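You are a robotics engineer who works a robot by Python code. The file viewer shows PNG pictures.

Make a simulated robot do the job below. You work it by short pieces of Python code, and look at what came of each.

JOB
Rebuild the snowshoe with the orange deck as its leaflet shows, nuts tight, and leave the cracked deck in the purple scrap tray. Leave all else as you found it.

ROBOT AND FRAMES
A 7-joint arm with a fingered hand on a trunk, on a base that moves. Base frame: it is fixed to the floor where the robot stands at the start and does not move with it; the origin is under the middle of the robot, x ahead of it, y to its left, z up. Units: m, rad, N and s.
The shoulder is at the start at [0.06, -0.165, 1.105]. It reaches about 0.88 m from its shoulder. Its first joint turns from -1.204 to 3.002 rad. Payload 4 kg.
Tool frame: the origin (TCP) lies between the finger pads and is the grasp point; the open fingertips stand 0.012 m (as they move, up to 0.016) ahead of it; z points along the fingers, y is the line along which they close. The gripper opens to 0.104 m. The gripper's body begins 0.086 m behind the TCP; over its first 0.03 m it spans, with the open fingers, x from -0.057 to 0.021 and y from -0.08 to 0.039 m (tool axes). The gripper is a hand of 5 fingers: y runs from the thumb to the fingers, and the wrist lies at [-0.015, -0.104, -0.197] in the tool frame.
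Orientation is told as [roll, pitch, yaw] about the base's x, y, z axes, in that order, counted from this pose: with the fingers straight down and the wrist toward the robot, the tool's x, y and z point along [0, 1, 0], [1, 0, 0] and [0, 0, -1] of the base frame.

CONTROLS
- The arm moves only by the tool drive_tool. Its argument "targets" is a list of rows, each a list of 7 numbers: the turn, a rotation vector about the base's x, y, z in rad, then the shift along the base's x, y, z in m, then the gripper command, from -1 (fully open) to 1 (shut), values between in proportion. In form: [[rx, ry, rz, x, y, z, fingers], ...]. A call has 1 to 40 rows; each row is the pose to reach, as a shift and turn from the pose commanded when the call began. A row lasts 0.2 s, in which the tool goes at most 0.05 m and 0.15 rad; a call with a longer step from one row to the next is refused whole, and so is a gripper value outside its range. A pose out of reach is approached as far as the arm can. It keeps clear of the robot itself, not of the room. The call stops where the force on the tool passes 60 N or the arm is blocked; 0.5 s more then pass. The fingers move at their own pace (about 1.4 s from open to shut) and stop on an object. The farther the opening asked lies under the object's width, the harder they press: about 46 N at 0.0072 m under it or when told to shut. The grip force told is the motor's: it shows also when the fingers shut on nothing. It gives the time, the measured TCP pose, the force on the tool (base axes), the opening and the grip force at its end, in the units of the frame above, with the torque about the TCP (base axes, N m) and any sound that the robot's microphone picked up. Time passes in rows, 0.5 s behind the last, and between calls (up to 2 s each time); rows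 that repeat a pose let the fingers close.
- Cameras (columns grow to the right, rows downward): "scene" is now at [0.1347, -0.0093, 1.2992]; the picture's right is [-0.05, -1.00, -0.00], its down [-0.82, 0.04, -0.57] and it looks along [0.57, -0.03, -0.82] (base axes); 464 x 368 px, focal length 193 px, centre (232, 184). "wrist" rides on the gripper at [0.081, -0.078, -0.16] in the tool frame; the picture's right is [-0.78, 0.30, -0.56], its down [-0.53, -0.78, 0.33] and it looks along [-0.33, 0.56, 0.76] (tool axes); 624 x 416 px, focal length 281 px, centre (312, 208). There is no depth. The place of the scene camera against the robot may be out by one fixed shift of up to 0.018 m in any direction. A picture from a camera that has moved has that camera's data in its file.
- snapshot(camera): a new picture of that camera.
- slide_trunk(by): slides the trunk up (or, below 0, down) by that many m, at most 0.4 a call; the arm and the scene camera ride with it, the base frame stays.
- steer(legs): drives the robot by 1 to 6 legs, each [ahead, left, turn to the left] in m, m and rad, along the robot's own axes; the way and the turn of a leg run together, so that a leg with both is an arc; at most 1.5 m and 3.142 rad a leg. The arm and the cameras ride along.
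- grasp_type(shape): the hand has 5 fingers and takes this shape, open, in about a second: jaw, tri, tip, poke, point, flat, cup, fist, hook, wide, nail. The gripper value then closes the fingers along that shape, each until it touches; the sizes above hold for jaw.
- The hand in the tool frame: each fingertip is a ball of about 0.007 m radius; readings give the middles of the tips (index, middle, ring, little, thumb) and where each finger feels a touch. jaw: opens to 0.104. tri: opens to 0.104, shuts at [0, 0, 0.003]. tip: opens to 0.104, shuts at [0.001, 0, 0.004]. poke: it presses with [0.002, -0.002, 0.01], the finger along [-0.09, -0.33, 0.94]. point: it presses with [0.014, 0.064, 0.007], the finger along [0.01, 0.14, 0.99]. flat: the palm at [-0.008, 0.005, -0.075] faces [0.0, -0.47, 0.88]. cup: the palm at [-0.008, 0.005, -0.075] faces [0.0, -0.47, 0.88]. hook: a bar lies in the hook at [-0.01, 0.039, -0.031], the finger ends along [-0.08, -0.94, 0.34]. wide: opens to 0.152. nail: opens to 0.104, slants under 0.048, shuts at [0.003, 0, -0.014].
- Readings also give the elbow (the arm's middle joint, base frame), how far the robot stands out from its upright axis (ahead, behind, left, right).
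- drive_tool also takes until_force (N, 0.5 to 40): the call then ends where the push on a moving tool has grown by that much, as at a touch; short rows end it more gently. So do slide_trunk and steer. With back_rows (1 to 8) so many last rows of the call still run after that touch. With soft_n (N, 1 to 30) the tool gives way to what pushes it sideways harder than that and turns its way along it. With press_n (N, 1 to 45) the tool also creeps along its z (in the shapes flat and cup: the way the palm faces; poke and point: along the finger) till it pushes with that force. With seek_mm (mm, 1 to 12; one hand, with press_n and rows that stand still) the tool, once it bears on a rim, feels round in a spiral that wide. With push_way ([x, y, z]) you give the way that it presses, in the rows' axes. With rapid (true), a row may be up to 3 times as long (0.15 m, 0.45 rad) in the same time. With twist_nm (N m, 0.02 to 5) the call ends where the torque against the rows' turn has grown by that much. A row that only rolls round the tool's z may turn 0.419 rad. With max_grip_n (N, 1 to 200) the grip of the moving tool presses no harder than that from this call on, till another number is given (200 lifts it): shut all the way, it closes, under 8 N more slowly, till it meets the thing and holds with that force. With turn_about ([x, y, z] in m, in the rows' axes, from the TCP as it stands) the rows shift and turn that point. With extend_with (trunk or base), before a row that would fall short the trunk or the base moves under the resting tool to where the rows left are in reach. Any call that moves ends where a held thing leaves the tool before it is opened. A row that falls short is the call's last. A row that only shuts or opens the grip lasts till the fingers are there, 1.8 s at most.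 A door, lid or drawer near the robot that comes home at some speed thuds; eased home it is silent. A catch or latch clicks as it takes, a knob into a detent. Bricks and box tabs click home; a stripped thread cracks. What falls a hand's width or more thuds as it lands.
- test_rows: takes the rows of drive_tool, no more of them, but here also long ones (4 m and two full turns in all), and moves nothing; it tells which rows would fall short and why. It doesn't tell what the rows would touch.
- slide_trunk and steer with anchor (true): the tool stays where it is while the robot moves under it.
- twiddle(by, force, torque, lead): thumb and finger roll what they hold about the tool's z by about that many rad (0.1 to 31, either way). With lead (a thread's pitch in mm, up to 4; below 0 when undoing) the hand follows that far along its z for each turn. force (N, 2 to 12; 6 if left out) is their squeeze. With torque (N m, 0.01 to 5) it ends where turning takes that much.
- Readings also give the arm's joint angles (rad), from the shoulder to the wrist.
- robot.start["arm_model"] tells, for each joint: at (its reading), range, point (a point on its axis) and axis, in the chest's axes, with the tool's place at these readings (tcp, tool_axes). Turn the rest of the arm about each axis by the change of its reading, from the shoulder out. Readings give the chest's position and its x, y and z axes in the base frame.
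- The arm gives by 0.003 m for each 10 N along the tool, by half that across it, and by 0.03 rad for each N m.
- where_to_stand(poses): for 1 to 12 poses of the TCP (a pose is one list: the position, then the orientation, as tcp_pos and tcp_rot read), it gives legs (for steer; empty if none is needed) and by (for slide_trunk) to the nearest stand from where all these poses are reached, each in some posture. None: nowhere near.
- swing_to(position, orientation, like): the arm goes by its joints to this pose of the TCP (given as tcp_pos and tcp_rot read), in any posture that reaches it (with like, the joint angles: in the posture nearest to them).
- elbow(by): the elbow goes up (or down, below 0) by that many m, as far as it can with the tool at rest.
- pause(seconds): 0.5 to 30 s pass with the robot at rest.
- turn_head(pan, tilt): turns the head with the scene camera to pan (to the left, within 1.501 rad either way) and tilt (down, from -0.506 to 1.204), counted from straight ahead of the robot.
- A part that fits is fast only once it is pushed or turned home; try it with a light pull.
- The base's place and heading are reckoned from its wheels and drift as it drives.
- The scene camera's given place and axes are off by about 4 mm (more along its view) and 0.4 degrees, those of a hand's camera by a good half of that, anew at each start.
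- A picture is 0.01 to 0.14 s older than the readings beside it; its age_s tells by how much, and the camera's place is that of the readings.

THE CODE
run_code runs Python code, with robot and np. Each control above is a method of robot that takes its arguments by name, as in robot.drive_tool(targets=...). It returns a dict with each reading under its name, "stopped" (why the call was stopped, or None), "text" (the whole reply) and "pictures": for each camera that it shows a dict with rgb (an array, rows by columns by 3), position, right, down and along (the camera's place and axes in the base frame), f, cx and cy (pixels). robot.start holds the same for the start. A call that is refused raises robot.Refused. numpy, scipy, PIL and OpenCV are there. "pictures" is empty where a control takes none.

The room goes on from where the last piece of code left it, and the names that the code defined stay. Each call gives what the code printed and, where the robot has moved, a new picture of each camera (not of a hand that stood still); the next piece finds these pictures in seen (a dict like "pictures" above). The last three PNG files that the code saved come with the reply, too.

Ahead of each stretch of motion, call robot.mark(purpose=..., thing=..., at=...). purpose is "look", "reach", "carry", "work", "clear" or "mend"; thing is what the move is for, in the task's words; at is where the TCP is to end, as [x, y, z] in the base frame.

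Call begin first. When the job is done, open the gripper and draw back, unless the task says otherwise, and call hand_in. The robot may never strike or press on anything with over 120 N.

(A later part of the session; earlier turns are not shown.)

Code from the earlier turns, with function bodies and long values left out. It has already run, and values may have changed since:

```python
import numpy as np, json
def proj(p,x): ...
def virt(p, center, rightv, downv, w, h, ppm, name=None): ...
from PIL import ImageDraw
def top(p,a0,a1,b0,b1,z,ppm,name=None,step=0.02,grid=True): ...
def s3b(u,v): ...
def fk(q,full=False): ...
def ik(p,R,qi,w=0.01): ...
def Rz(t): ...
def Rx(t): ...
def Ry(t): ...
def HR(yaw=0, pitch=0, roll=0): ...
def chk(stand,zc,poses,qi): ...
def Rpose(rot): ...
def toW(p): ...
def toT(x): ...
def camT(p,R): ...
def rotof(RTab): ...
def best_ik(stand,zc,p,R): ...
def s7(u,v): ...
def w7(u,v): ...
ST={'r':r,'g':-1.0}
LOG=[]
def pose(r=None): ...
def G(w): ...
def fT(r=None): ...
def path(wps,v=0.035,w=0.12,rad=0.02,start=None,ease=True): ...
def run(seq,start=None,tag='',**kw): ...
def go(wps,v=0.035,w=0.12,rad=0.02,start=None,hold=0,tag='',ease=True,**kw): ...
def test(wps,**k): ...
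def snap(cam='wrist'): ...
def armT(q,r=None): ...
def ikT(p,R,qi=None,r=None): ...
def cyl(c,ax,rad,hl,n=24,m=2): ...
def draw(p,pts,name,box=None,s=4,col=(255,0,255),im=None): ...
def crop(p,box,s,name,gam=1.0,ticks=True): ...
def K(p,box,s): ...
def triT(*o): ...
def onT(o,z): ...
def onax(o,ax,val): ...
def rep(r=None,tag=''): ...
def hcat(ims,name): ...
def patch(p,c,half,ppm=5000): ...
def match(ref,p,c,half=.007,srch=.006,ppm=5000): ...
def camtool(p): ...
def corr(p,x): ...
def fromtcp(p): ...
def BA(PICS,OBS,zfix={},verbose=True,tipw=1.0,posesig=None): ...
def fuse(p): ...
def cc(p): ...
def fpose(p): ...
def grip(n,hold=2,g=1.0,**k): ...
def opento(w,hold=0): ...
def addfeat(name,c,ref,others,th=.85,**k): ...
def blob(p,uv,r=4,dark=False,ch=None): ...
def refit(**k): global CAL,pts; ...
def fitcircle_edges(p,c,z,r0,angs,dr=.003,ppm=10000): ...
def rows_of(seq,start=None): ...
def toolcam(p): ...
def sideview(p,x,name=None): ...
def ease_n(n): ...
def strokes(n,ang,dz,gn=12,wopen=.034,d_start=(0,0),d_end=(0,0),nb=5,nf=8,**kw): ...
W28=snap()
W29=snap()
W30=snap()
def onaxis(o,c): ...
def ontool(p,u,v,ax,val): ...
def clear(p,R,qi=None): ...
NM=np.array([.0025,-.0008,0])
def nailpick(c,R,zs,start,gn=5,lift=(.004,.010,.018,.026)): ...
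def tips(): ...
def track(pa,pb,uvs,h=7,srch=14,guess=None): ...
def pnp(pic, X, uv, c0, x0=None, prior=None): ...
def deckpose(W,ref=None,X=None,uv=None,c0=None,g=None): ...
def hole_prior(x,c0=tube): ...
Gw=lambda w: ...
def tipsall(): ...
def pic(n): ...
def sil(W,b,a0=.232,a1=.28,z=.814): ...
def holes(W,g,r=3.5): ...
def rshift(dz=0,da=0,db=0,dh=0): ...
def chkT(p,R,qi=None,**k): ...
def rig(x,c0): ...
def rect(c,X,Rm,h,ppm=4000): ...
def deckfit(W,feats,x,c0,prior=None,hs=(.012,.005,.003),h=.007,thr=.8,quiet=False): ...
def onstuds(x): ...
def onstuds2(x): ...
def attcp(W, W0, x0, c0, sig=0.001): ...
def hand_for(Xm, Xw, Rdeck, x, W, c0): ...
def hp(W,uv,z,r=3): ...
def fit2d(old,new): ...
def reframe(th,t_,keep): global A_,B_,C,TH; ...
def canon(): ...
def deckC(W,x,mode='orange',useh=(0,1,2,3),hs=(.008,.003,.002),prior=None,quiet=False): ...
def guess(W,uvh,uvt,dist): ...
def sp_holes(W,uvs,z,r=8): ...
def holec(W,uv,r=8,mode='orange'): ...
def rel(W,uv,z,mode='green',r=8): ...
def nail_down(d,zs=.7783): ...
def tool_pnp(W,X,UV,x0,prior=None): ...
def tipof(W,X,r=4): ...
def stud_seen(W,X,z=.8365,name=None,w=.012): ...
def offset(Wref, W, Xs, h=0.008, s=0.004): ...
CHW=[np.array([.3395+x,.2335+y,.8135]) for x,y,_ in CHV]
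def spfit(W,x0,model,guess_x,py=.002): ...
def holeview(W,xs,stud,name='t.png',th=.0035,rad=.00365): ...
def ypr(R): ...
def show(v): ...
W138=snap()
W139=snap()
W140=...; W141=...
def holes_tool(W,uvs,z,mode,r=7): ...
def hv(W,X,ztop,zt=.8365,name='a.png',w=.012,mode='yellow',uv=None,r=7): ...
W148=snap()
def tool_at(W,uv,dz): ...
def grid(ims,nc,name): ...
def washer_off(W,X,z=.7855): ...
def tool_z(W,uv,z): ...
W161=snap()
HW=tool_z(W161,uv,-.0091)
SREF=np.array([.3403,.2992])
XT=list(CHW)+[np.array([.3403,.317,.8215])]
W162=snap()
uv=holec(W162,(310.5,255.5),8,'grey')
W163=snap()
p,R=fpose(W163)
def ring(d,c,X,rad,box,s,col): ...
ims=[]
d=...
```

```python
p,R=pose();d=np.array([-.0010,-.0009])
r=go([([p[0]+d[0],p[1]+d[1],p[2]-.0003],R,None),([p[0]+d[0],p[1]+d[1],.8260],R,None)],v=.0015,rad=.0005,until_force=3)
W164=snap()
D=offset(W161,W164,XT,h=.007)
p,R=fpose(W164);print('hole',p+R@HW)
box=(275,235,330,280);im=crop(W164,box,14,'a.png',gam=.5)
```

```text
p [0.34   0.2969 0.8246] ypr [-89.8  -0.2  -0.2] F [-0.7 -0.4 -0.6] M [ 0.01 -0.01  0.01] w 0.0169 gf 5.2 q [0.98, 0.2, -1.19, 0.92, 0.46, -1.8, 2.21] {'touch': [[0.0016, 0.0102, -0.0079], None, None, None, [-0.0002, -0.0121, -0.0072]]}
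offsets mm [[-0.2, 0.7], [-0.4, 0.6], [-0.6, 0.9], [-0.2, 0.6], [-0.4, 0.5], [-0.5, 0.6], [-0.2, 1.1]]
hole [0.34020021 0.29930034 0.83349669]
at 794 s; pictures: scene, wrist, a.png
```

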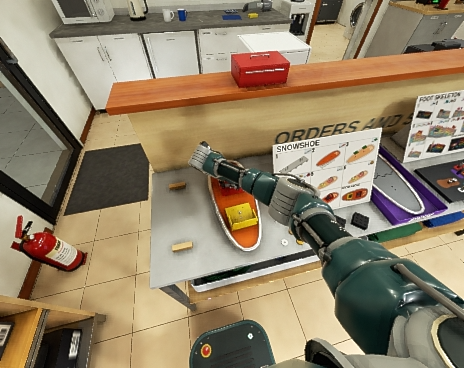

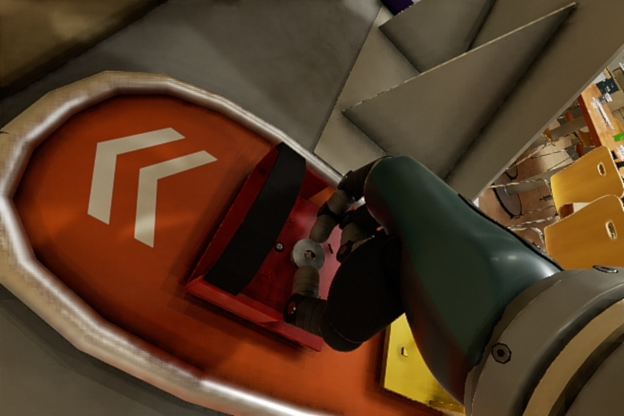

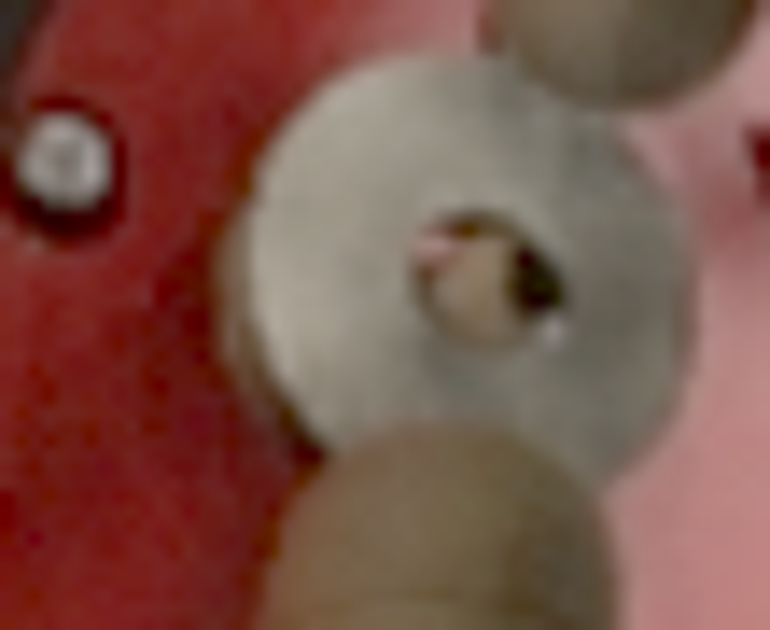

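```python
p,R=pose()
r=go([([p[0]-.0004,p[1],p[2]-.002],R,None),([p[0]-.0004,p[1],.8175],R,None)],v=.002,rad=.0005,until_force=3)
W165=snap()
p,R=pose()
robot.mark(purpose='clear',thing='washer (toe)',at=toW([p[0],p[1],.85]).tolist())
opento(.029,2)
r=go([(p+[0,0,.010],R,None),([p[0],p[1]-.002,.852],R,G(.031))],v=.012,rad=.002)
W166=snap()
hcat([crop(W,(255,225,335,295),9,None,gam=.6) for W in (W165,W166)],'a.png')
```

```text
p [0.3402 0.2955 0.819 ] ypr [-89.8  -0.2  -0.2] F [ 0.5 -0.7 -0.1] M [0.01 0.01 0.02] w 0.0165 gf 5.0 q [0.97, 0.2, -1.19, 0.91, 0.45, -1.78, 2.21] {'touch': [[0.0019, 0.0093, -0.0083], None, None, None, [0.0025, -0.0121, -0.0082]]}
open p [0.3402 0.2954 0.8191] ypr [-89.8  -0.2  -0.2] F [ 0.  -0.4 -0.9] M [-0.07 -0.02 -0.01] w 0.0291 gf 0.0 q [0.97, 0.2, -1.19, 0.91, 0.45, -1.79, 2.21] {'mean force': [-0.14, -0.24, 0.07]}
 p [0.3407 0.2932 0.8535] ypr [-89.8  -0.2  -0.2] F [-0.5 -0.6 -0.4] M [-0.01  0.01 -0.02] w 0.0308 gf 0.0 q [0.99, 0.24, -1.16, 1.02, 0.46, -1.88, 2.21] {}
at 799 s; pictures: scene, wrist, a.png
```

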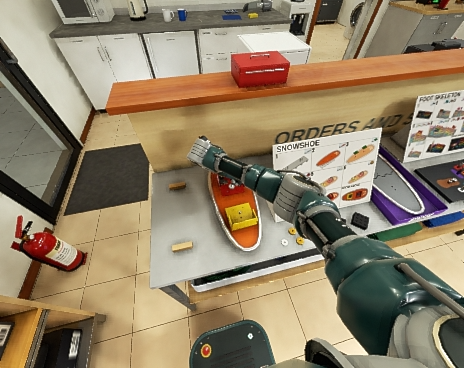

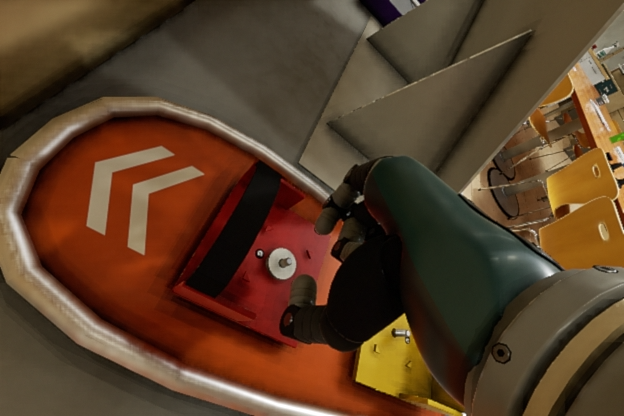

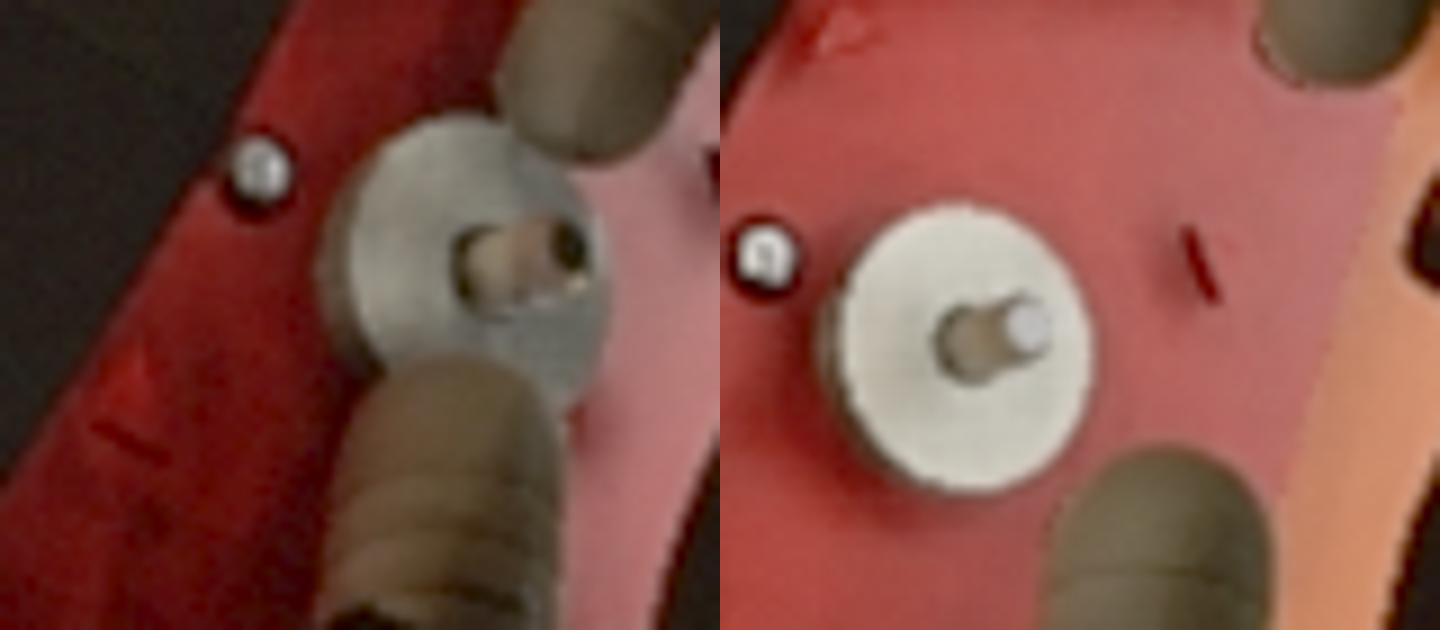

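```python
p,R=pose()
RW=HR(10,0,0);cH=np.array([.471,.035]);t=np.r_[cH,0]-RW@NM
wps=[([p[0],.275,.873],HR(-86),None),([.35,.19,.89],HR(-62),None),([.41,.09,.893],HR(-25),None),([t[0]-.004,t[1]+.003,.845],HR(5),None),([t[0],t[1],.803],RW,None)]
q=np.array(ST['r']['joint angles'])
for s in path(wps,v=.035,w=.13)[::2]:
    c=clear(s[0],s[1],q);q=np.array(c['q']);print(s[0].round(3),ypr(s[1]),c)
robot.mark(purpose='reach',thing='washer (heel)',at=toW([*t[:2],.772]).tolist())
r=go(wps,v=.035,w=.13)
r=go([([t[0],t[1],.784],RW,None)],v=.005,start=ST['cmd'],until_force=3);tipsall()
W167=snap()
d=washer_off(W167,cH,.784)
top(cc(W167),.44,.51,.0,.07,.784,10000,'a.png',step=.005)
```

```text
[0.341 0.284 0.864] [-87.8  -0.1  -0.1] {'err': 0.0, 'leaf': 0.139, 'slab': 0.092, 'q': [0.98, 0.29, -1.16, 1.13, 0.47, -1.92, 2.2], 'm': 0.09}
[0.345 0.234 0.881] [-74.5   0.    0. ] {'err': 0.0, 'leaf': 0.142, 'slab': 0.109, 'q': [0.95, 0.48, -1.26, 1.53, 0.51, -1.95, 2.18], 'm': 0.06}
[0.354 0.186 0.89 ] [-60.2   0.    0. ] {'err': 0.0, 'leaf': 0.146, 'slab': 0.158, 'q': [0.92, 0.65, -1.31, 1.84, 0.49, -1.91, 2.09], 'm': 0.1}
[0.376 0.147 0.891] [-46.   0.   0.] {'err': 0.0, 'leaf': 0.145, 'slab': 0.219, 'q': [0.89, 0.84, -1.37, 2.06, 0.44, -1.76, 1.96], 'm': 0.24}
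[0.399 0.108 0.892] [-31.7   0.    0. ] {'err': 0.0, 'leaf': 0.157, 'slab': 0.283, 'q': [0.86, 1.04, -1.43, 2.23, 0.36, -1.56, 1.82], 'm': 0.28}
[0.425 0.077 0.881] [-17.5   0.    0. ] {'err': 0.0, 'leaf': 0.165, 'slab': 0.338, 'q': [0.81, 1.24, -1.49, 2.3, 0.26, -1.26, 1.67], 'm': 0.21}
[0.453 0.053 0.858] [-3.2  0.   0. ] {'err': 0.0, 'leaf': 0.167, 'slab': 0.374, 'q': [0.76, 1.4, -1.56, 2.27, 0.15, -0.91, 1.52], 'm': 0.24}
[0.472 0.037 0.817] [8.4 0.  0. ] {'err': 0.0, 'leaf': 0.156, 'slab': 0.404, 'q': [0.7, 1.43, -1.62, 2.14, 0.01, -0.62, 1.45], 'm': 0.37}
 p [0.4741 0.0355 0.8016] ypr [ 9.8 -0.1  0.1] F [ 0.3 -0.2  0.5] M [ 0.01 -0.01  0.01] w 0.0309 gf 0.0 q [0.6, 1.4, -1.54, 2.1, -0.02, -0.6, 1.44] {}
 p [0.4722 0.0372 0.7815] ypr [ 9.8 -0.1  0.1] F [0.2 0.2 0. ] M [-0.01  0.   -0.04] w 0.0309 gf 0.2 q [0.57, 1.35, -1.54, 2.05, -0.07, -0.6, 1.48] {}
   tool [[0.002, 0.023, -0.0132], [-0.0087, -0.0029, -0.048], [-0.0257, -0.0067, -0.0553], [0.0021, -0.024, -0.0148]]
   table [[0.4664, 0.0595, 0.7947], [0.4814, 0.0359, 0.8295], [0.4988, 0.035, 0.8368], [0.4743, 0.0132, 0.7963]]
washer [0.4707 0.035  0.784 ] off [ 0.0006 -0.0005]
at 805 s; pictures: scene, wrist, a.png
```

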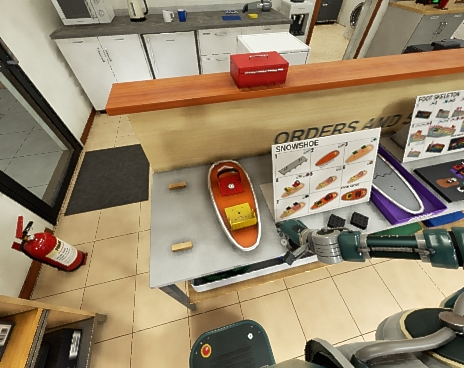

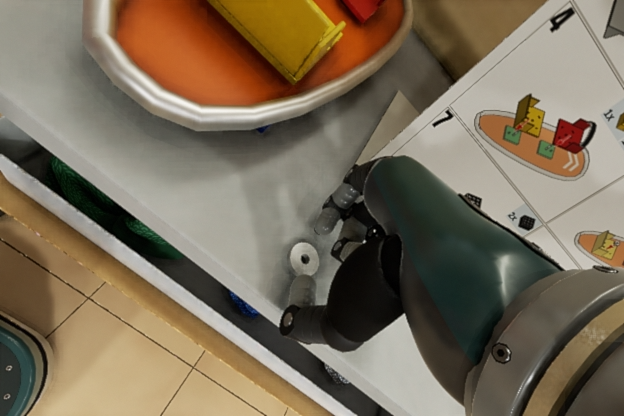

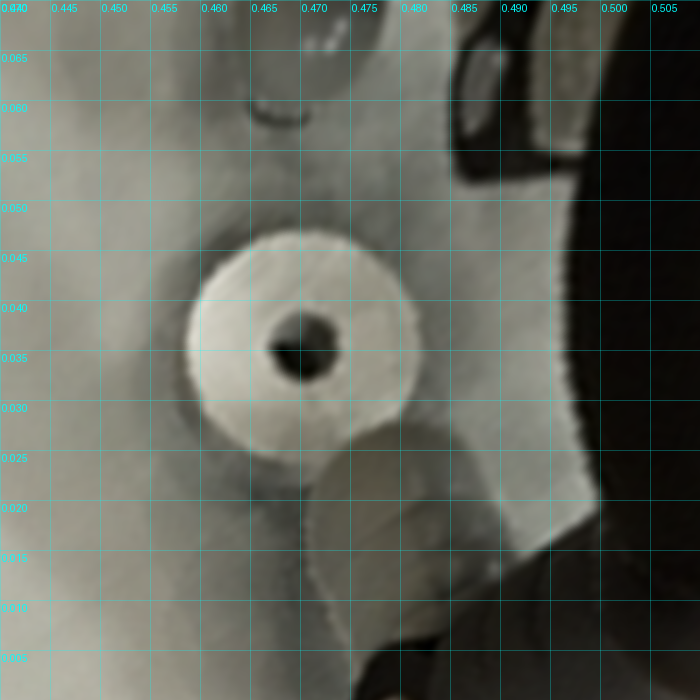

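```python
W168=nail_down(np.array([.0003,-.0002]),zs=.7770);tipsall()
d=washer_off(W168,cH,.784)
p,R=pose();dt=R.T@np.r_[d,0];print(dt)
if abs(dt[0])<.0022 and abs(dt[1])<.003 and p[2]<.7735:
    grip(5,hold=3,press_n=3)
    W169=snap();p,R=pose()
    robot.mark(purpose='carry',thing='washer (heel)',at=toW([.339,.170,.819]).tolist())
    run([(p+[0,0,z],R,1.) for z in (.004,.010,.018,.026,.034)]);W170=snap();tipsall()
    grid([crop(W,(270,210,360,300),7,None,gam=.8) for W in (W169,W170)],2,'a.png')
```

```text
p [0.4725 0.0364 0.773 ] ypr [9.8 0.1 0.1] F [-0.3 -0.7  1.2] M [0.   0.02 0.01] w 0.0309 gf 0.0 q [0.55, 1.33, -1.54, 2.02, -0.1, -0.59, 1.5] {'touch': [[0.0059, 0.0195, -0.0071], None, None, None, [0.0028, -0.0238, -0.0071]]}
 p [0.4723 0.0369 0.7728] ypr [9.7 0.2 0.2] F [ 0.4 -0.3  5. ] M [0.01 0.03 0.03] w 0.0304 gf 0.2 q [0.55, 1.33, -1.54, 2.02, -0.1, -0.59, 1.51] {'mean force': [0.78, 0.75, 2.92], 'touch': [[0.0057, 0.0179, -0.0076], None, None, None, [0.0008, -0.0223, -0.0078]]}
   tool [[0.0015, 0.0218, -0.014], [-0.0087, -0.0029, -0.048], [-0.0257, -0.0067, -0.0553], [0.002, -0.023, -0.015]]
   table [[0.4672, 0.0581, 0.7869], [0.4816, 0.0353, 0.8208], [0.499, 0.0344, 0.828], [0.4743, 0.0138, 0.7877]]
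washer [0.4712 0.0349 0.784 ] off [ 0.0016 -0.0003]
[-1.49610195e-03 -5.64354156e-04 -8.24188642e-06]
grip p [0.4731 0.0361 0.7721] ypr [9.7 0.1 0.1] F [0.7 0.4 3.6] M [-0.01  0.01 -0.03] w 0.0184 gf 5.6 q [0.55, 1.33, -1.54, 2.02, -0.1, -0.59, 1.5] {'mean force': [0.23, 0.15, 2.69], 'touch': [[0.0018, 0.0115, -0.0107], None, None, None, [0.0001, -0.012, -0.0096]]}
 p [0.4706 0.037  0.8074] ypr [9.7 0.1 0.1] F [ 0.3  0.2 -0.2] M [-0.05 -0.01  0.  ] w 0.0173 gf 5.3 q [0.59, 1.4, -1.52, 2.12, 0.0, -0.62, 1.43] {'touch': [[0.0012, 0.0111, -0.01], None, None, None, [0.0005, -0.0118, -0.0086]]}
   tool [[0.0028, 0.0158, -0.0142], [-0.0085, -0.0014, -0.0567], [-0.0251, -0.0062, -0.0637], [0.0032, -0.0176, -0.0148]]
   table [[0.4652, 0.0521, 0.8216], [0.4793, 0.037, 0.8641], [0.4965, 0.035, 0.871], [0.4704, 0.0191, 0.8222]]
at 810 s; pictures: scene, wrist, a.png
```

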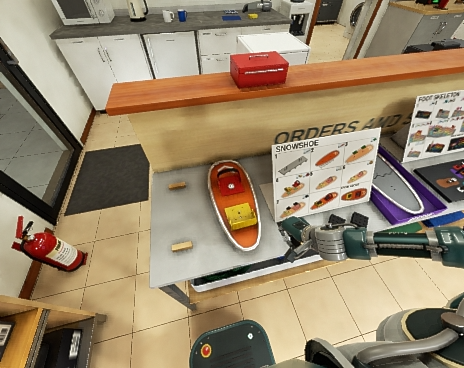

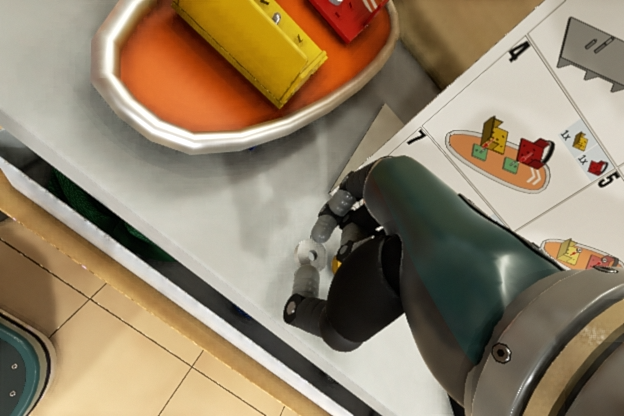

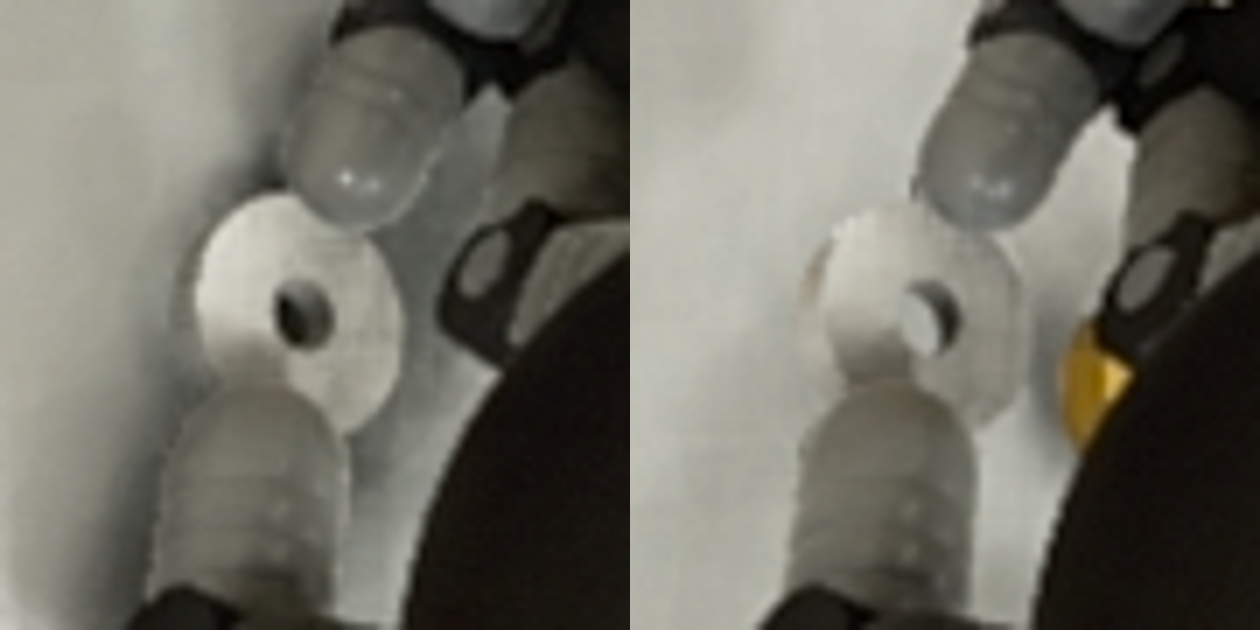

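```python
HW=tool_z(W170,(312.5,255.5),-.0102);print(HW)
RH=HR(25,0,0)
tgt=np.array([.3373,.1705,0])-RH@HW;print(tgt)
wps=[([.458,.05,.868],HR(12),None),([.40,.115,.893],HR(20),None),([tgt[0]+.006,tgt[1]-.003,.885],RH,None),([tgt[0],tgt[1],.866],RH,None)]
q=np.array(ST['r']['joint angles'])
for s in path(wps,v=.03,w=.12)[::2]:
    c=clear(s[0],s[1],q);q=np.array(c['q']);print(s[0].round(3),ypr(s[1]),c)
r=go(wps,v=.03,w=.12)
r=go([([tgt[0],tgt[1],.854],RH,None)],v=.004,start=ST['cmd'],hold=1)
W171=snap()
hcat([crop(W171,(260,210,350,300),7,None,gam=.7),top(cc(W171),.32,.36,.15,.19,.8365,16000,None,step=.005)],'a.png')
```

```text
[ 0.0017  0.0002 -0.0102]
[ 0.33892525  0.17103719 -0.0102    ]
[0.468 0.039 0.819] [10.1  0.1  0.1] {'err': 0.0, 'leaf': 0.155, 'slab': 0.401, 'q': [0.62, 1.42, -1.52, 2.13, 0.06, -0.61, 1.38], 'm': 0.38}
[0.453 0.056 0.867] [12.5  0.   0. ] {'err': 0.0, 'leaf': 0.164, 'slab': 0.364, 'q': [0.73, 1.45, -1.48, 2.23, 0.3, -0.66, 1.17], 'm': 0.29}
[0.418 0.095 0.885] [17.5  0.   0. ] {'err': 0.0, 'leaf': 0.137, 'slab': 0.319, 'q': [0.85, 1.34, -1.46, 2.19, 0.51, -0.73, 0.97], 'm': 0.33}
[0.38  0.135 0.89 ] [21.9  0.   0. ] {'err': 0.0, 'leaf': 0.108, 'slab': 0.278, 'q': [0.93, 1.19, -1.46, 2.1, 0.62, -0.78, 0.85], 'm': 0.42}
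[0.343 0.169 0.877] [25.  0.  0.] {'err': 0.0, 'leaf': 0.092, 'slab': 0.253, 'q': [0.97, 1.03, -1.47, 1.97, 0.66, -0.79, 0.79], 'm': 0.54}
 p [0.3418 0.1705 0.8649] ypr [25.4  0.2  0.1] F [-0.4  0.9 -1. ] M [ 0.02 -0.03  0.01] w 0.0174 gf 4.1 q [0.94, 1.02, -1.46, 1.96, 0.62, -0.78, 0.79] {'touch': [[0.0, 0.0097, -0.0096], None, None, None, [-0.0001, -0.0118, -0.0082]]}
 p [0.3416 0.1698 0.8519] ypr [25.4  0.2  0.1] F [-0.6  0.6  0. ] M [0.05 0.01 0.03] w 0.0171 gf 4.0 q [0.91, 1.0, -1.47, 1.93, 0.6, -0.76, 0.8] {'touch': [[0.0009, 0.0108, -0.0095], None, None, None, [0.0005, -0.0119, -0.0084]]}
at 814 s; pictures: scene, wrist, a.png
```

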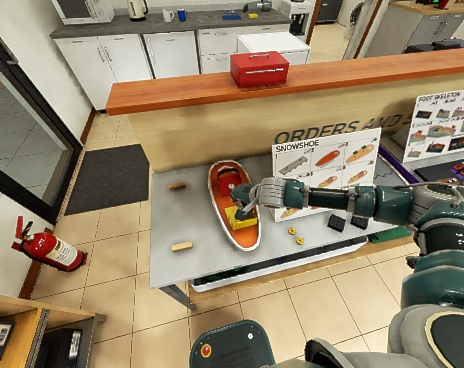

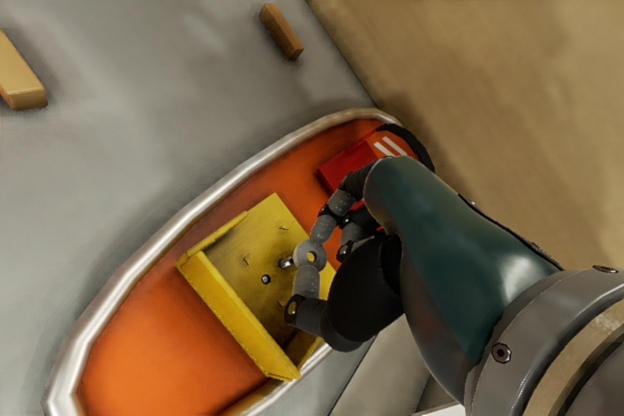

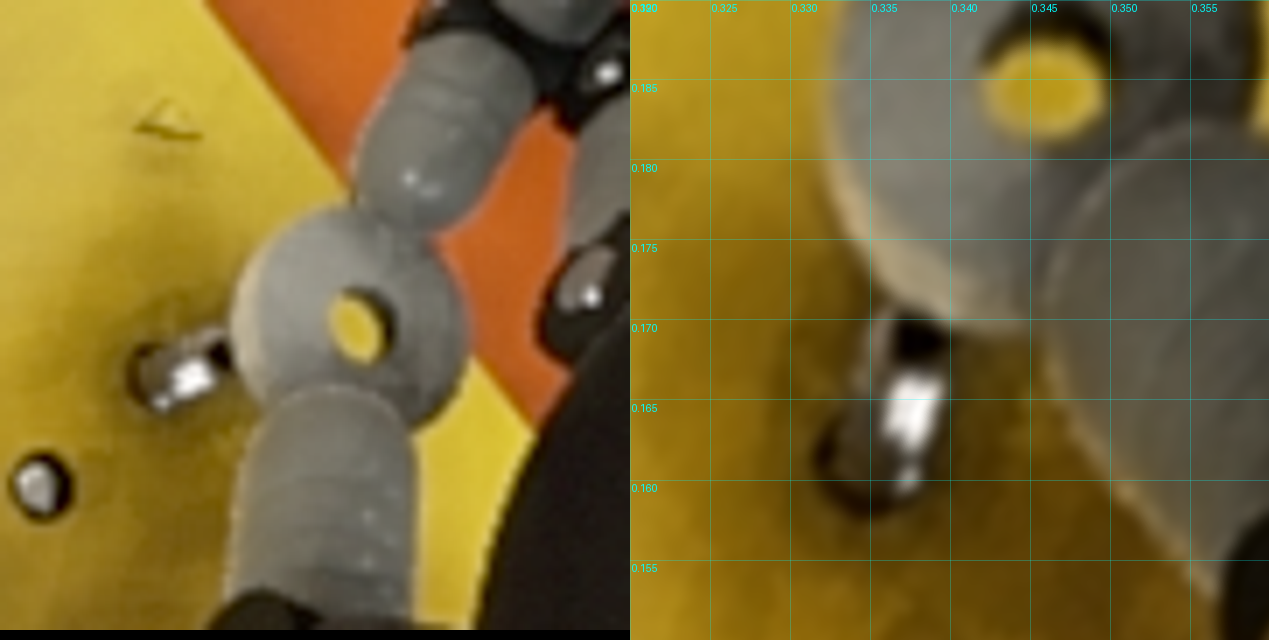

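```python
Ht=tool_z(W171,(311.7,256.5),-.009);Hb=Ht+np.array([-.002,-.0003,.0051]);print(Ht,Hb,proj(toolcam(W171),Hb))
c=cc(W171);print(onT((c,260+158/7,210+378/7),.8215),onT((c,260+43/7,210+487/7),.8215))
SREF=np.array([.3375,.1695])
RH=HR(25.4,0,10)
print(clear([.339,.17,.819],RH,np.array(ST['r']['joint angles'])))
p,R=pose();pf=fpose(W171)[0]
t=np.r_[SREF,.8405]-RH@Hb+(p-pf);print(t)
r=go([(t+[0,0,.008],RH,None),(t,RH,None)],v=.004,w=.06,rad=.001,until_force=3)
W172=snap()
XH=[np.array(x) for x in [(.3378,.1515,.8215),(.317,.150,.823),(.316,.191,.823),(.289,.207,.8215),(.292,.112,.867)]]
D=offset(W171,W172,XH,h=.006)
hcat([crop(W172,(260,210,350,300),7,None,gam=.7),top(cc(W172),.32,.36,.15,.19,.8365,16000,None,step=.005)],'a.png')
```

```text
[ 0.0014 -0.0001 -0.009 ] [-0.0006 -0.0004 -0.0039] [309.72747736 259.75678833]
[0.338  0.1695 0.8215] [0.3384 0.1511 0.8215]
{'err': 0.0, 'leaf': 0.054, 'slab': 0.262, 'q': [0.9, 1.0, -1.52, 1.78, 0.83, -0.52, 0.67], 'm': 0.73}
[0.33635314 0.16963899 0.83697081]
 p [0.3363 0.1712 0.8374] ypr [25.5 -0.2 10.1] F [ 0.1 -0.3 -0.1] M [-0.01 -0.01  0.01] w 0.0171 gf 4.8 q [0.92, 1.01, -1.49, 1.83, 0.84, -0.57, 0.67] {'touch': [[0.0002, 0.0105, -0.0086], None, None, None, [-0.001, -0.0121, -0.0084]]}
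offsets mm [[0.0, 1.1], [0.1, 0.9], [0.0, 1.0]]
at 816 s; pictures: scene, wrist, a.png
```

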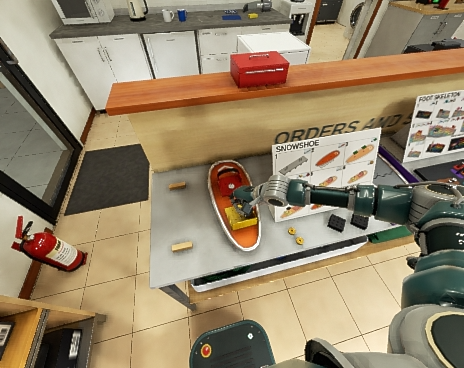

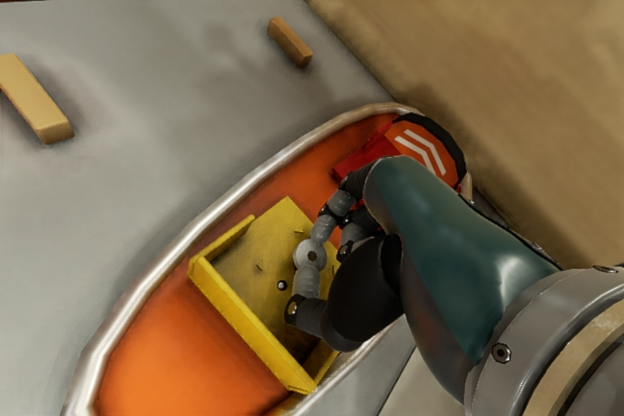

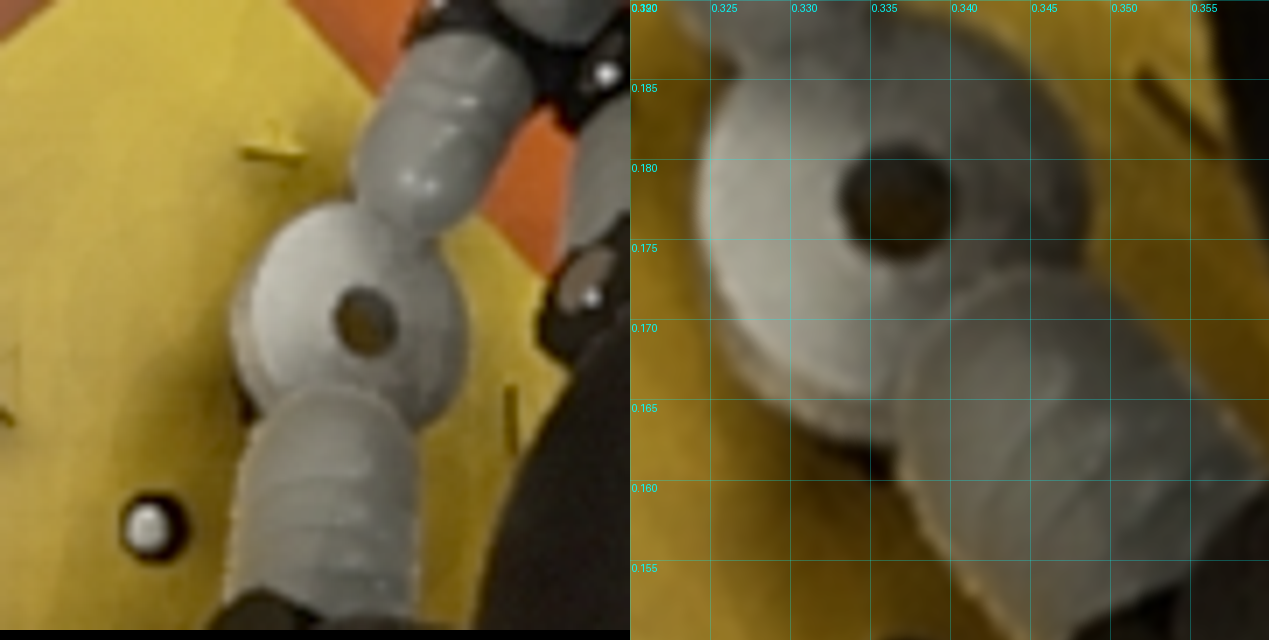

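```python
uv=holec(W172,(312.3,256),8,'grey');c=cc(W172);p,R=fpose(W172)
Ht=tool_z(W172,uv,-.0093);X=p+R@Ht;print(uv,Ht,X)
S=np.array([.3377,.1705]);Xb=X[:2]+(R@np.array([-.0003,0,0]))[:2];d=S-Xb;print('d',d)
if np.linalg.norm(d)<.0035:
    p,R=pose()
    r=go([([p[0]+d[0],p[1]+d[1],.835],R,None),([p[0]+d[0],p[1]+d[1],.8262],R,None)],v=.002,rad=.0005,until_force=2.5)
    W173=snap()
    D=offset(W171,W173,XH,h=.006)
    p,R=fpose(W173);print(p+R@Ht)
    hcat([crop(W173,(275,235,330,280),14,None,gam=.5),top(cc(W173),.32,.36,.15,.19,.8365,16000,None,step=.005)],'a.png')
```

```text
[312.69637887 256.56021959] [ 0.0008  0.0001 -0.0093] [0.33640224 0.17137674 0.84706275]
d [ 0.00103087 -0.00100323]
 p [0.3368 0.1704 0.825 ] ypr [25.5 -0.2 10.1] F [0.7 0.4 0.9] M [ 0.01 -0.02  0.01] w 0.017 gf 5.3 q [0.89, 1.0, -1.49, 1.8, 0.83, -0.55, 0.67] {'touch': [[-0.0016, 0.0107, -0.0078], None, None, None, [-0.0021, -0.012, -0.0073]]}
offsets mm [[-0.4, 1.0], [-0.6, 0.9]]
[0.33709619 0.17022291 0.83476688]
at 818 s; pictures: scene, wrist, a.png
```

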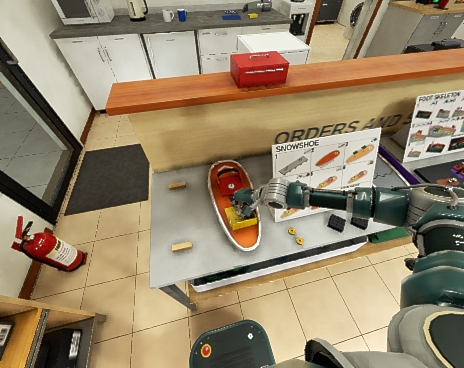

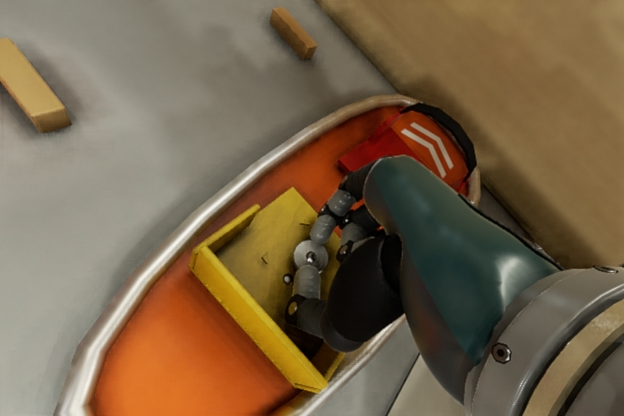

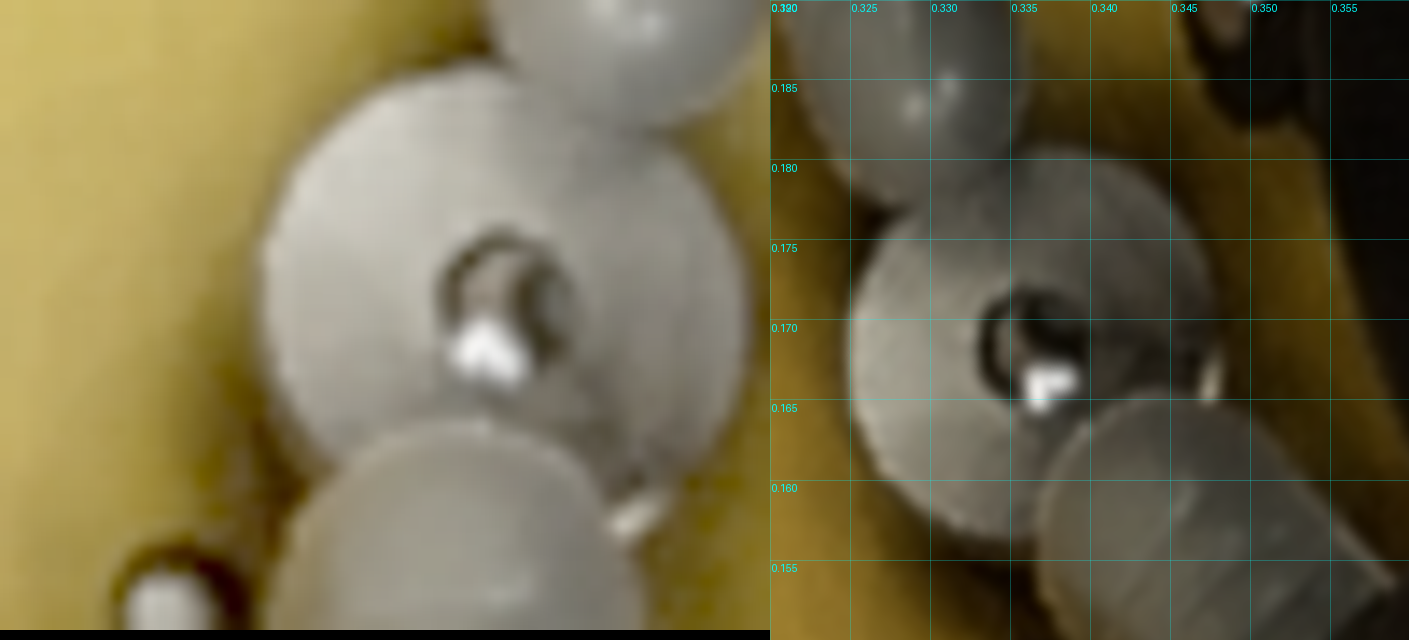

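```python
p,R=pose()
r=go([([p[0]+.0004,p[1],p[2]-.002],R,None),([p[0]+.0004,p[1],.8190],R,None)],v=.002,rad=.0005,until_force=3)
W174=snap()
p,R=pose()
robot.mark(purpose='clear',thing='washer (heel)',at=toW([p[0],p[1],.86]).tolist())
opento(.028,2)
r=go([(p+[0,0,.010],R,None),([p[0],p[1],.858],R,G(.031))],v=.012,rad=.002)
W175=snap()
hcat([crop(W,(255,225,335,295),9,None,gam=.6) for W in (W174,W175)],'a.png')
```

```text
p [0.3381 0.1703 0.8201] ypr [25.5 -0.2 10.1] F [1.9 0.2 0.9] M [ 0.03  0.01 -0.02] w 0.017 gf 5.4 q [0.88, 0.99, -1.49, 1.79, 0.82, -0.55, 0.68] {'touch': [[-0.0017, 0.0095, -0.0086], None, None, None, [-0.0017, -0.0113, -0.008]]}
open p [0.3371 0.1696 0.8199] ypr [25.5 -0.2 10.1] F [-0.7  0.1 -1. ] M [-0.02  0.   -0.01] w 0.0273 gf 0.1 q [0.88, 0.99, -1.49, 1.79, 0.81, -0.55, 0.68] {'mean force': [0.24, 0.06, 0.03]}
 p [0.337  0.173  0.8588] ypr [25.5 -0.2 10.1] F [ 1.  -0.   0.4] M [ 0.02 -0.   -0.03] w 0.0299 gf 0.0 q [0.97, 1.03, -1.5, 1.87, 0.88, -0.6, 0.67] {}
at 823 s; pictures: scene, wrist, a.png
```

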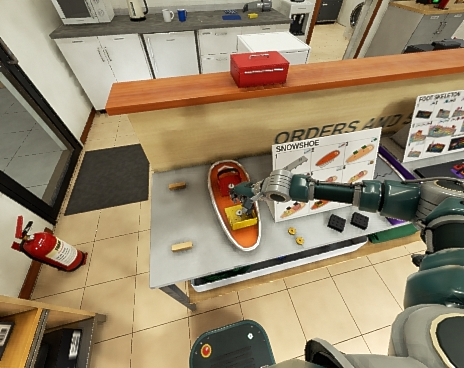

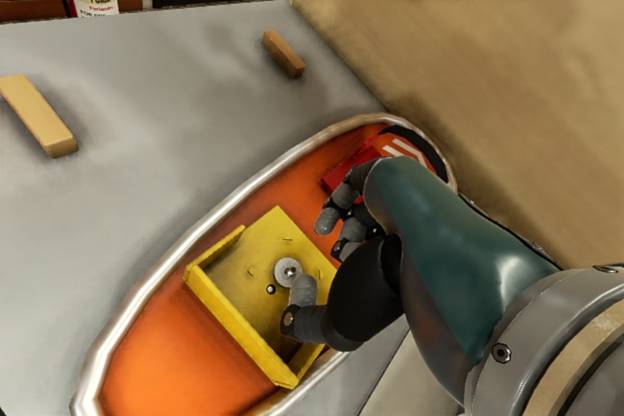

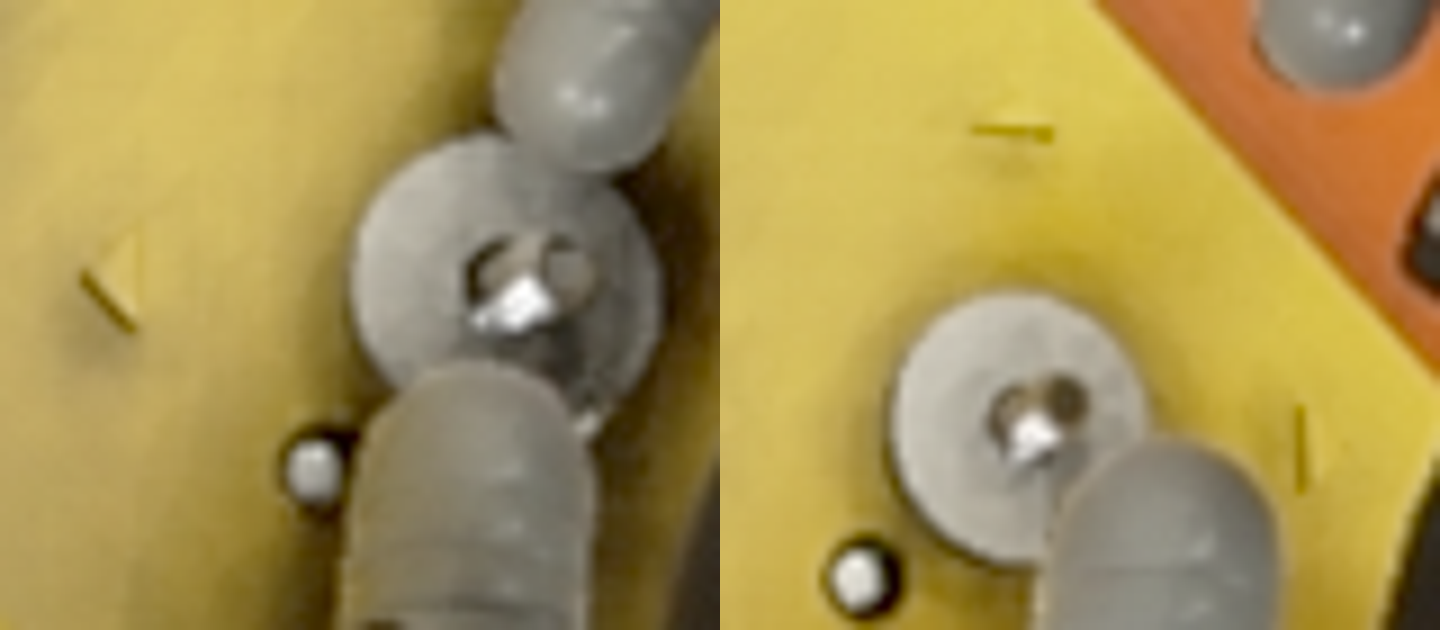

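```python
seen_t=set()
for cam,pc in LOG:
    r=pc.get('r') if isinstance(pc,dict) else None
    if r and 65<r['time_s']<380 and r['time_s'] not in seen_t:
        seen_t.add(r['time_s']);p_,R_=pose(r)
        ex={k:v for k,v in r.items() if k not in ('text','pictures','tcp_pos','tcp_rot','ft_force','moment','width','grip_force','shape','fingertips','joint angles','elbow','trunk travel left (down, up)','robot x, y, heading','stands out','chest position','chest axes','head pan, tilt','time_s','touch') and v is not None}
        print(r['time_s'],fpose(pc)[0].round(4) if cam=='wrist' else '',ypr(fpose(pc)[1]) if cam=='wrist' else '',r['ft_force'],r['moment'],r['width'],r['grip_force'],str(ex)[:420])
```

```text
69.4 [0.6996 0.0494 0.7934] [-44.6   0.    5.1] [-0.5, 0.0, 0.5] [0.01, 0.01, -0.01] 0.0409 25.3 {'stopped': "stopped in row 8: the force on the tool changed by as much as was asked; the commanded pose now lies on the row's line, as far along as the tool got", "joints allow a turn about the tool's z of": [3.491, -0.698], 'stopped in row 8': "the force on the tool changed by as much as was asked; the commanded pose now lies on the row's line, as far along as the tool got"}
75.8 [0.3363 0.1509 0.915 ] [44.7 -0.2 -0.1] [-0.4, -0.1, -0.4] [0.0, 0.0, 0.01] 0.0924 0.0 {}
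80.3 [0.3385 0.1691 0.8585] [45.2  0.3  0.1] [-0.1, 0.1, -0.3] [-0.01, 0.01, 0.03] 0.037 0.1 {"joints allow a turn about the tool's z of": [2.443, -3.142]}
81.9 [0.3357 0.1686 0.8373] [45.2 -0.1 -0.1] [0.2, 0.6, 1.6] [-0.02, 0.01, 0.0] 0.0438 0.0 {"joints allow a turn about the tool's z of": [2.443, -2.967]}
118.9 [0.3372 0.1689 0.8406] [45.1 -0.3 -0.4] [0.0, 0.3, 0.1] [0.03, 0.02, 0.0] 0.0309 0.1 {'mean force': [0.16, -0.25, -0.26], 'fingers rolled': -6.283, 'strokes': 4}
184.0 [0.336  0.1698 0.8438] [45.7 -0.5 -1.3] [-0.5, 0.7, 0.9] [0.02, 0.03, 0.01] 0.0323 0.0 {'mean force': [0.14, 0.02, -0.14], 'fingers rolled': -12.566, 'strokes': 6}
221.1 [0.335  0.1677 0.8501] [-165.1    0.6   -0.6] [0.0, 0.8, -0.9] [0.0, 0.02, 0.0] 0.0194 6.4 {'stopped': 'it has come off its thread and is still held', 'fingers rolled': -8.901, 'strokes': 4}
229.0 [0.525  0.0264 0.7926] [20.2  0.2  0. ] [0.6, -0.4, 1.2] [0.01, 0.04, -0.01] 0.0192 7.4 {'stopped': "stopped in row 6: the force on the tool changed by as much as was asked; the commanded pose now lies on the row's line, as far along as the tool got", "joints allow a turn about the tool's z of": [2.618, 0.0], 'stopped in row 6': "the force on the tool changed by as much as was asked; the commanded pose now lies on the row's line, as far along as the tool got"}
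235.7 [0.3395 0.2981 0.8858] [-1.099e+02 -0.000e+00 -1.000e-01] [0.1, -0.1, -0.2] [-0.03, -0.03, 0.01] 0.0385 0.2 {"joints allow a turn about the tool's z of": [0.349, -4.014]}
240.4 [0.3377 0.2975 0.8375] [-1.139e+02  3.000e-01  1.000e-01] [-0.3, -0.2, 0.2] [0.01, 0.01, 0.0] 0.0219 12.0 {'mean force': [-0.28, 0.01, -0.1], "joints allow a turn about the tool's z of": [0.0, -2.443]}
243.3 [0.3389 0.2963 0.837 ] [-45.7   0.4  -0.3] [-1.2, 3.7, 0.1] [0.01, -0.02, -0.04] 0.0217 12.2 {"joints allow a turn about the tool's z of": [1.222, -1.396]}
264.4 [0.3392 0.2967 0.8391] [-45.8   0.2  -0.3] [1.4, 0.2, 0.0] [-0.01, 0.01, -0.06] 0.0219 4.2 {"joints allow a turn about the tool's z of": [1.222, -1.396]}
300.2 [0.3385 0.2982 0.8396] [-46.2   0.3  -0.3] [1.7, 0.5, -0.1] [-0.01, -0.02, -0.01] 0.0197 12.4 {"joints allow a turn about the tool's z of": [1.222, -1.396]}
370.7 [0.3381 0.2971 0.8477] [-45.9   0.3  -0.3] [0.4, -0.5, -1.1] [-0.02, 0.0, 0.04] 0.0193 12.3 {"joints allow a turn about the tool's z of": [1.222, -1.396]}
376.0 [0.5159 0.0667 0.7928] [-44.9   0.1   0.1] [-0.6, 0.8, 0.0] [0.0, 0.01, 0.0] 0.0199 10.3 {'stopped': "stopped in row 7: the force on the tool changed by as much as was asked; the commanded pose now lies on the row's line, as far along as the tool got", "joints allow a turn about the tool's z of": [1.571, -1.222], 'stopped in row 7': "the force on the tool changed by as much as was asked; the commanded pose now lies on the row's line, as far along as the tool got"}
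at 823 s; pictures: none, as the robot has not moved
```

```python
q=np.array(ST['r']['joint angles'])
for y in (25,45,60,75,90):
    c=clear([.3375,.17,.84],HR(y),q);q=np.array(c['q']);print(y,c)
q=np.array(ST['r']['joint angles'])
for y in (15,0,-15,-30,-45,-60,-75,-90,-105):
    c=clear([.3375,.17,.84],HR(y),q);q=np.array(c['q']);print(y,c)
for X,nm in [((.5265,.0265),'H'),((.516,.068),'T')]:
    obs=[]
    for W in (W138,W139,W140,W141,W148):
        c=cc(W);uv=proj(c,toW([*X,.790]))
        if 8<uv[0]<616 and 8<uv[1]<404:
            q_=holec(W,uv,8,'orange');obs.append((c,*q_));print(nm,onT(obs[-1],.790))
    print(triT(*obs))
print(W30['r']['fingertips'],W29['r']['fingertips'])
for W in (W28,W29,W30): print(holec(W,(306.7,259.3),8,'orange'))
hcat([top(cc(W),.49,.55,.0,.09,.790,7000,None,step=.005) for W in (W139,W140,W141)],'a.png')
```

```text
25 {'err': 0.0, 'leaf': 0.083, 'slab': 0.266, 'q': [0.9, 0.98, -1.47, 1.9, 0.58, -0.75, 0.81], 'm': 0.62}
45 {'err': 0.0, 'leaf': 0.067, 'slab': 0.241, 'q': [1.03, 1.0, -1.6, 1.8, 1.02, -0.54, 0.2], 'm': 0.71}
60 {'err': 0.0, 'leaf': 0.056, 'slab': 0.223, 'q': [1.02, 0.98, -1.56, 1.71, 1.45, -0.57, -0.42], 'm': 0.8}
75 {'err': 0.0, 'leaf': 0.033, 'slab': 0.208, 'q': [0.99, 0.93, -1.47, 1.61, 1.72, -0.73, -0.89], 'm': 0.9}
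90 {'err': 0.0, 'leaf': 0.012, 'slab': 0.19, 'q': [0.99, 0.87, -1.43, 1.5, 1.85, -0.92, -1.22], 'm': 1.01}
15 {'err': 0.0, 'leaf': 0.093, 'slab': 0.275, 'q': [0.85, 0.95, -1.43, 1.93, 0.45, -0.88, 1.03], 'm': 0.58}
0 {'err': 0.0, 'leaf': 0.108, 'slab': 0.281, 'q': [0.8, 0.9, -1.38, 1.95, 0.34, -1.11, 1.29], 'm': 0.56}
-15 {'err': 0.0, 'leaf': 0.123, 'slab': 0.277, 'q': [0.77, 0.82, -1.34, 1.95, 0.28, -1.33, 1.51], 'm': 0.57}
-30 {'err': 0.0, 'leaf': 0.135, 'slab': 0.251, 'q': [0.75, 0.73, -1.3, 1.91, 0.26, -1.54, 1.69], 'm': 0.46}
-45 {'err': 0.0, 'leaf': 0.146, 'slab': 0.225, 'q': [0.73, 0.64, -1.25, 1.85, 0.27, -1.73, 1.86], 'm': 0.28}
-60 {'err': 0.0, 'leaf': 0.154, 'slab': 0.201, 'q': [0.71, 0.56, -1.19, 1.77, 0.28, -1.89, 2.02], 'm': 0.12}
-75 {'err': 0.0, 'leaf': 0.159, 'slab': 0.181, 'q': [0.89, 0.53, -1.38, 1.67, 0.54, -1.95, 2.37], 'm': 0.06}
-90 {'err': 0.0, 'leaf': 0.16, 'slab': 0.167, 'q': [1.03, 0.49, -1.52, 1.57, 0.8, -1.95, 2.66], 'm': 0.06}
-105 {'err': 0.0, 'leaf': 0.152, 'slab': 0.159, 'q': [1.09, 0.45, -1.57, 1.45, 0.99, -1.95, 2.88], 'm': 0.06}
H [0.5265 0.0257 0.79  ]
H [0.5258 0.0256 0.79  ]
H [0.5266 0.025  0.79  ]
H [0.5269 0.0265 0.79  ]
(array([0.5273, 0.0267, 0.7867]), [0.0001, 0.0006, 0.0006, 0.0009])
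T [0.5154 0.0678 0.79  ]
T [0.5147 0.0677 0.79  ]
T [0.5156 0.0671 0.79  ]
T [0.5157 0.0685 0.79  ]
(array([0.5159, 0.0693, 0.787 ]), [0.0002, 0.0006, 0.0005, 0.0007])
[[0.0005, 0.0155, 0.0044], [-0.0083, -0.002, -0.0593], [-0.0257, -0.0035, -0.0652], [-0.0372, -0.0062, -0.0697], [0.0003, -0.0196, 0.0039]] [[0.0005, 0.0155, 0.0044], [-0.0083, -0.002, -0.0593], [-0.0251, -0.0052, -0.0654], [-0.0372, -0.0062, -0.0697], [0.0003, -0.0196, 0.0039]]
[306.38435269 259.45001552]
[306.89145531 260.15458937]
[306.15422835 259.78736565]
at 823 s; pictures: a.png
```

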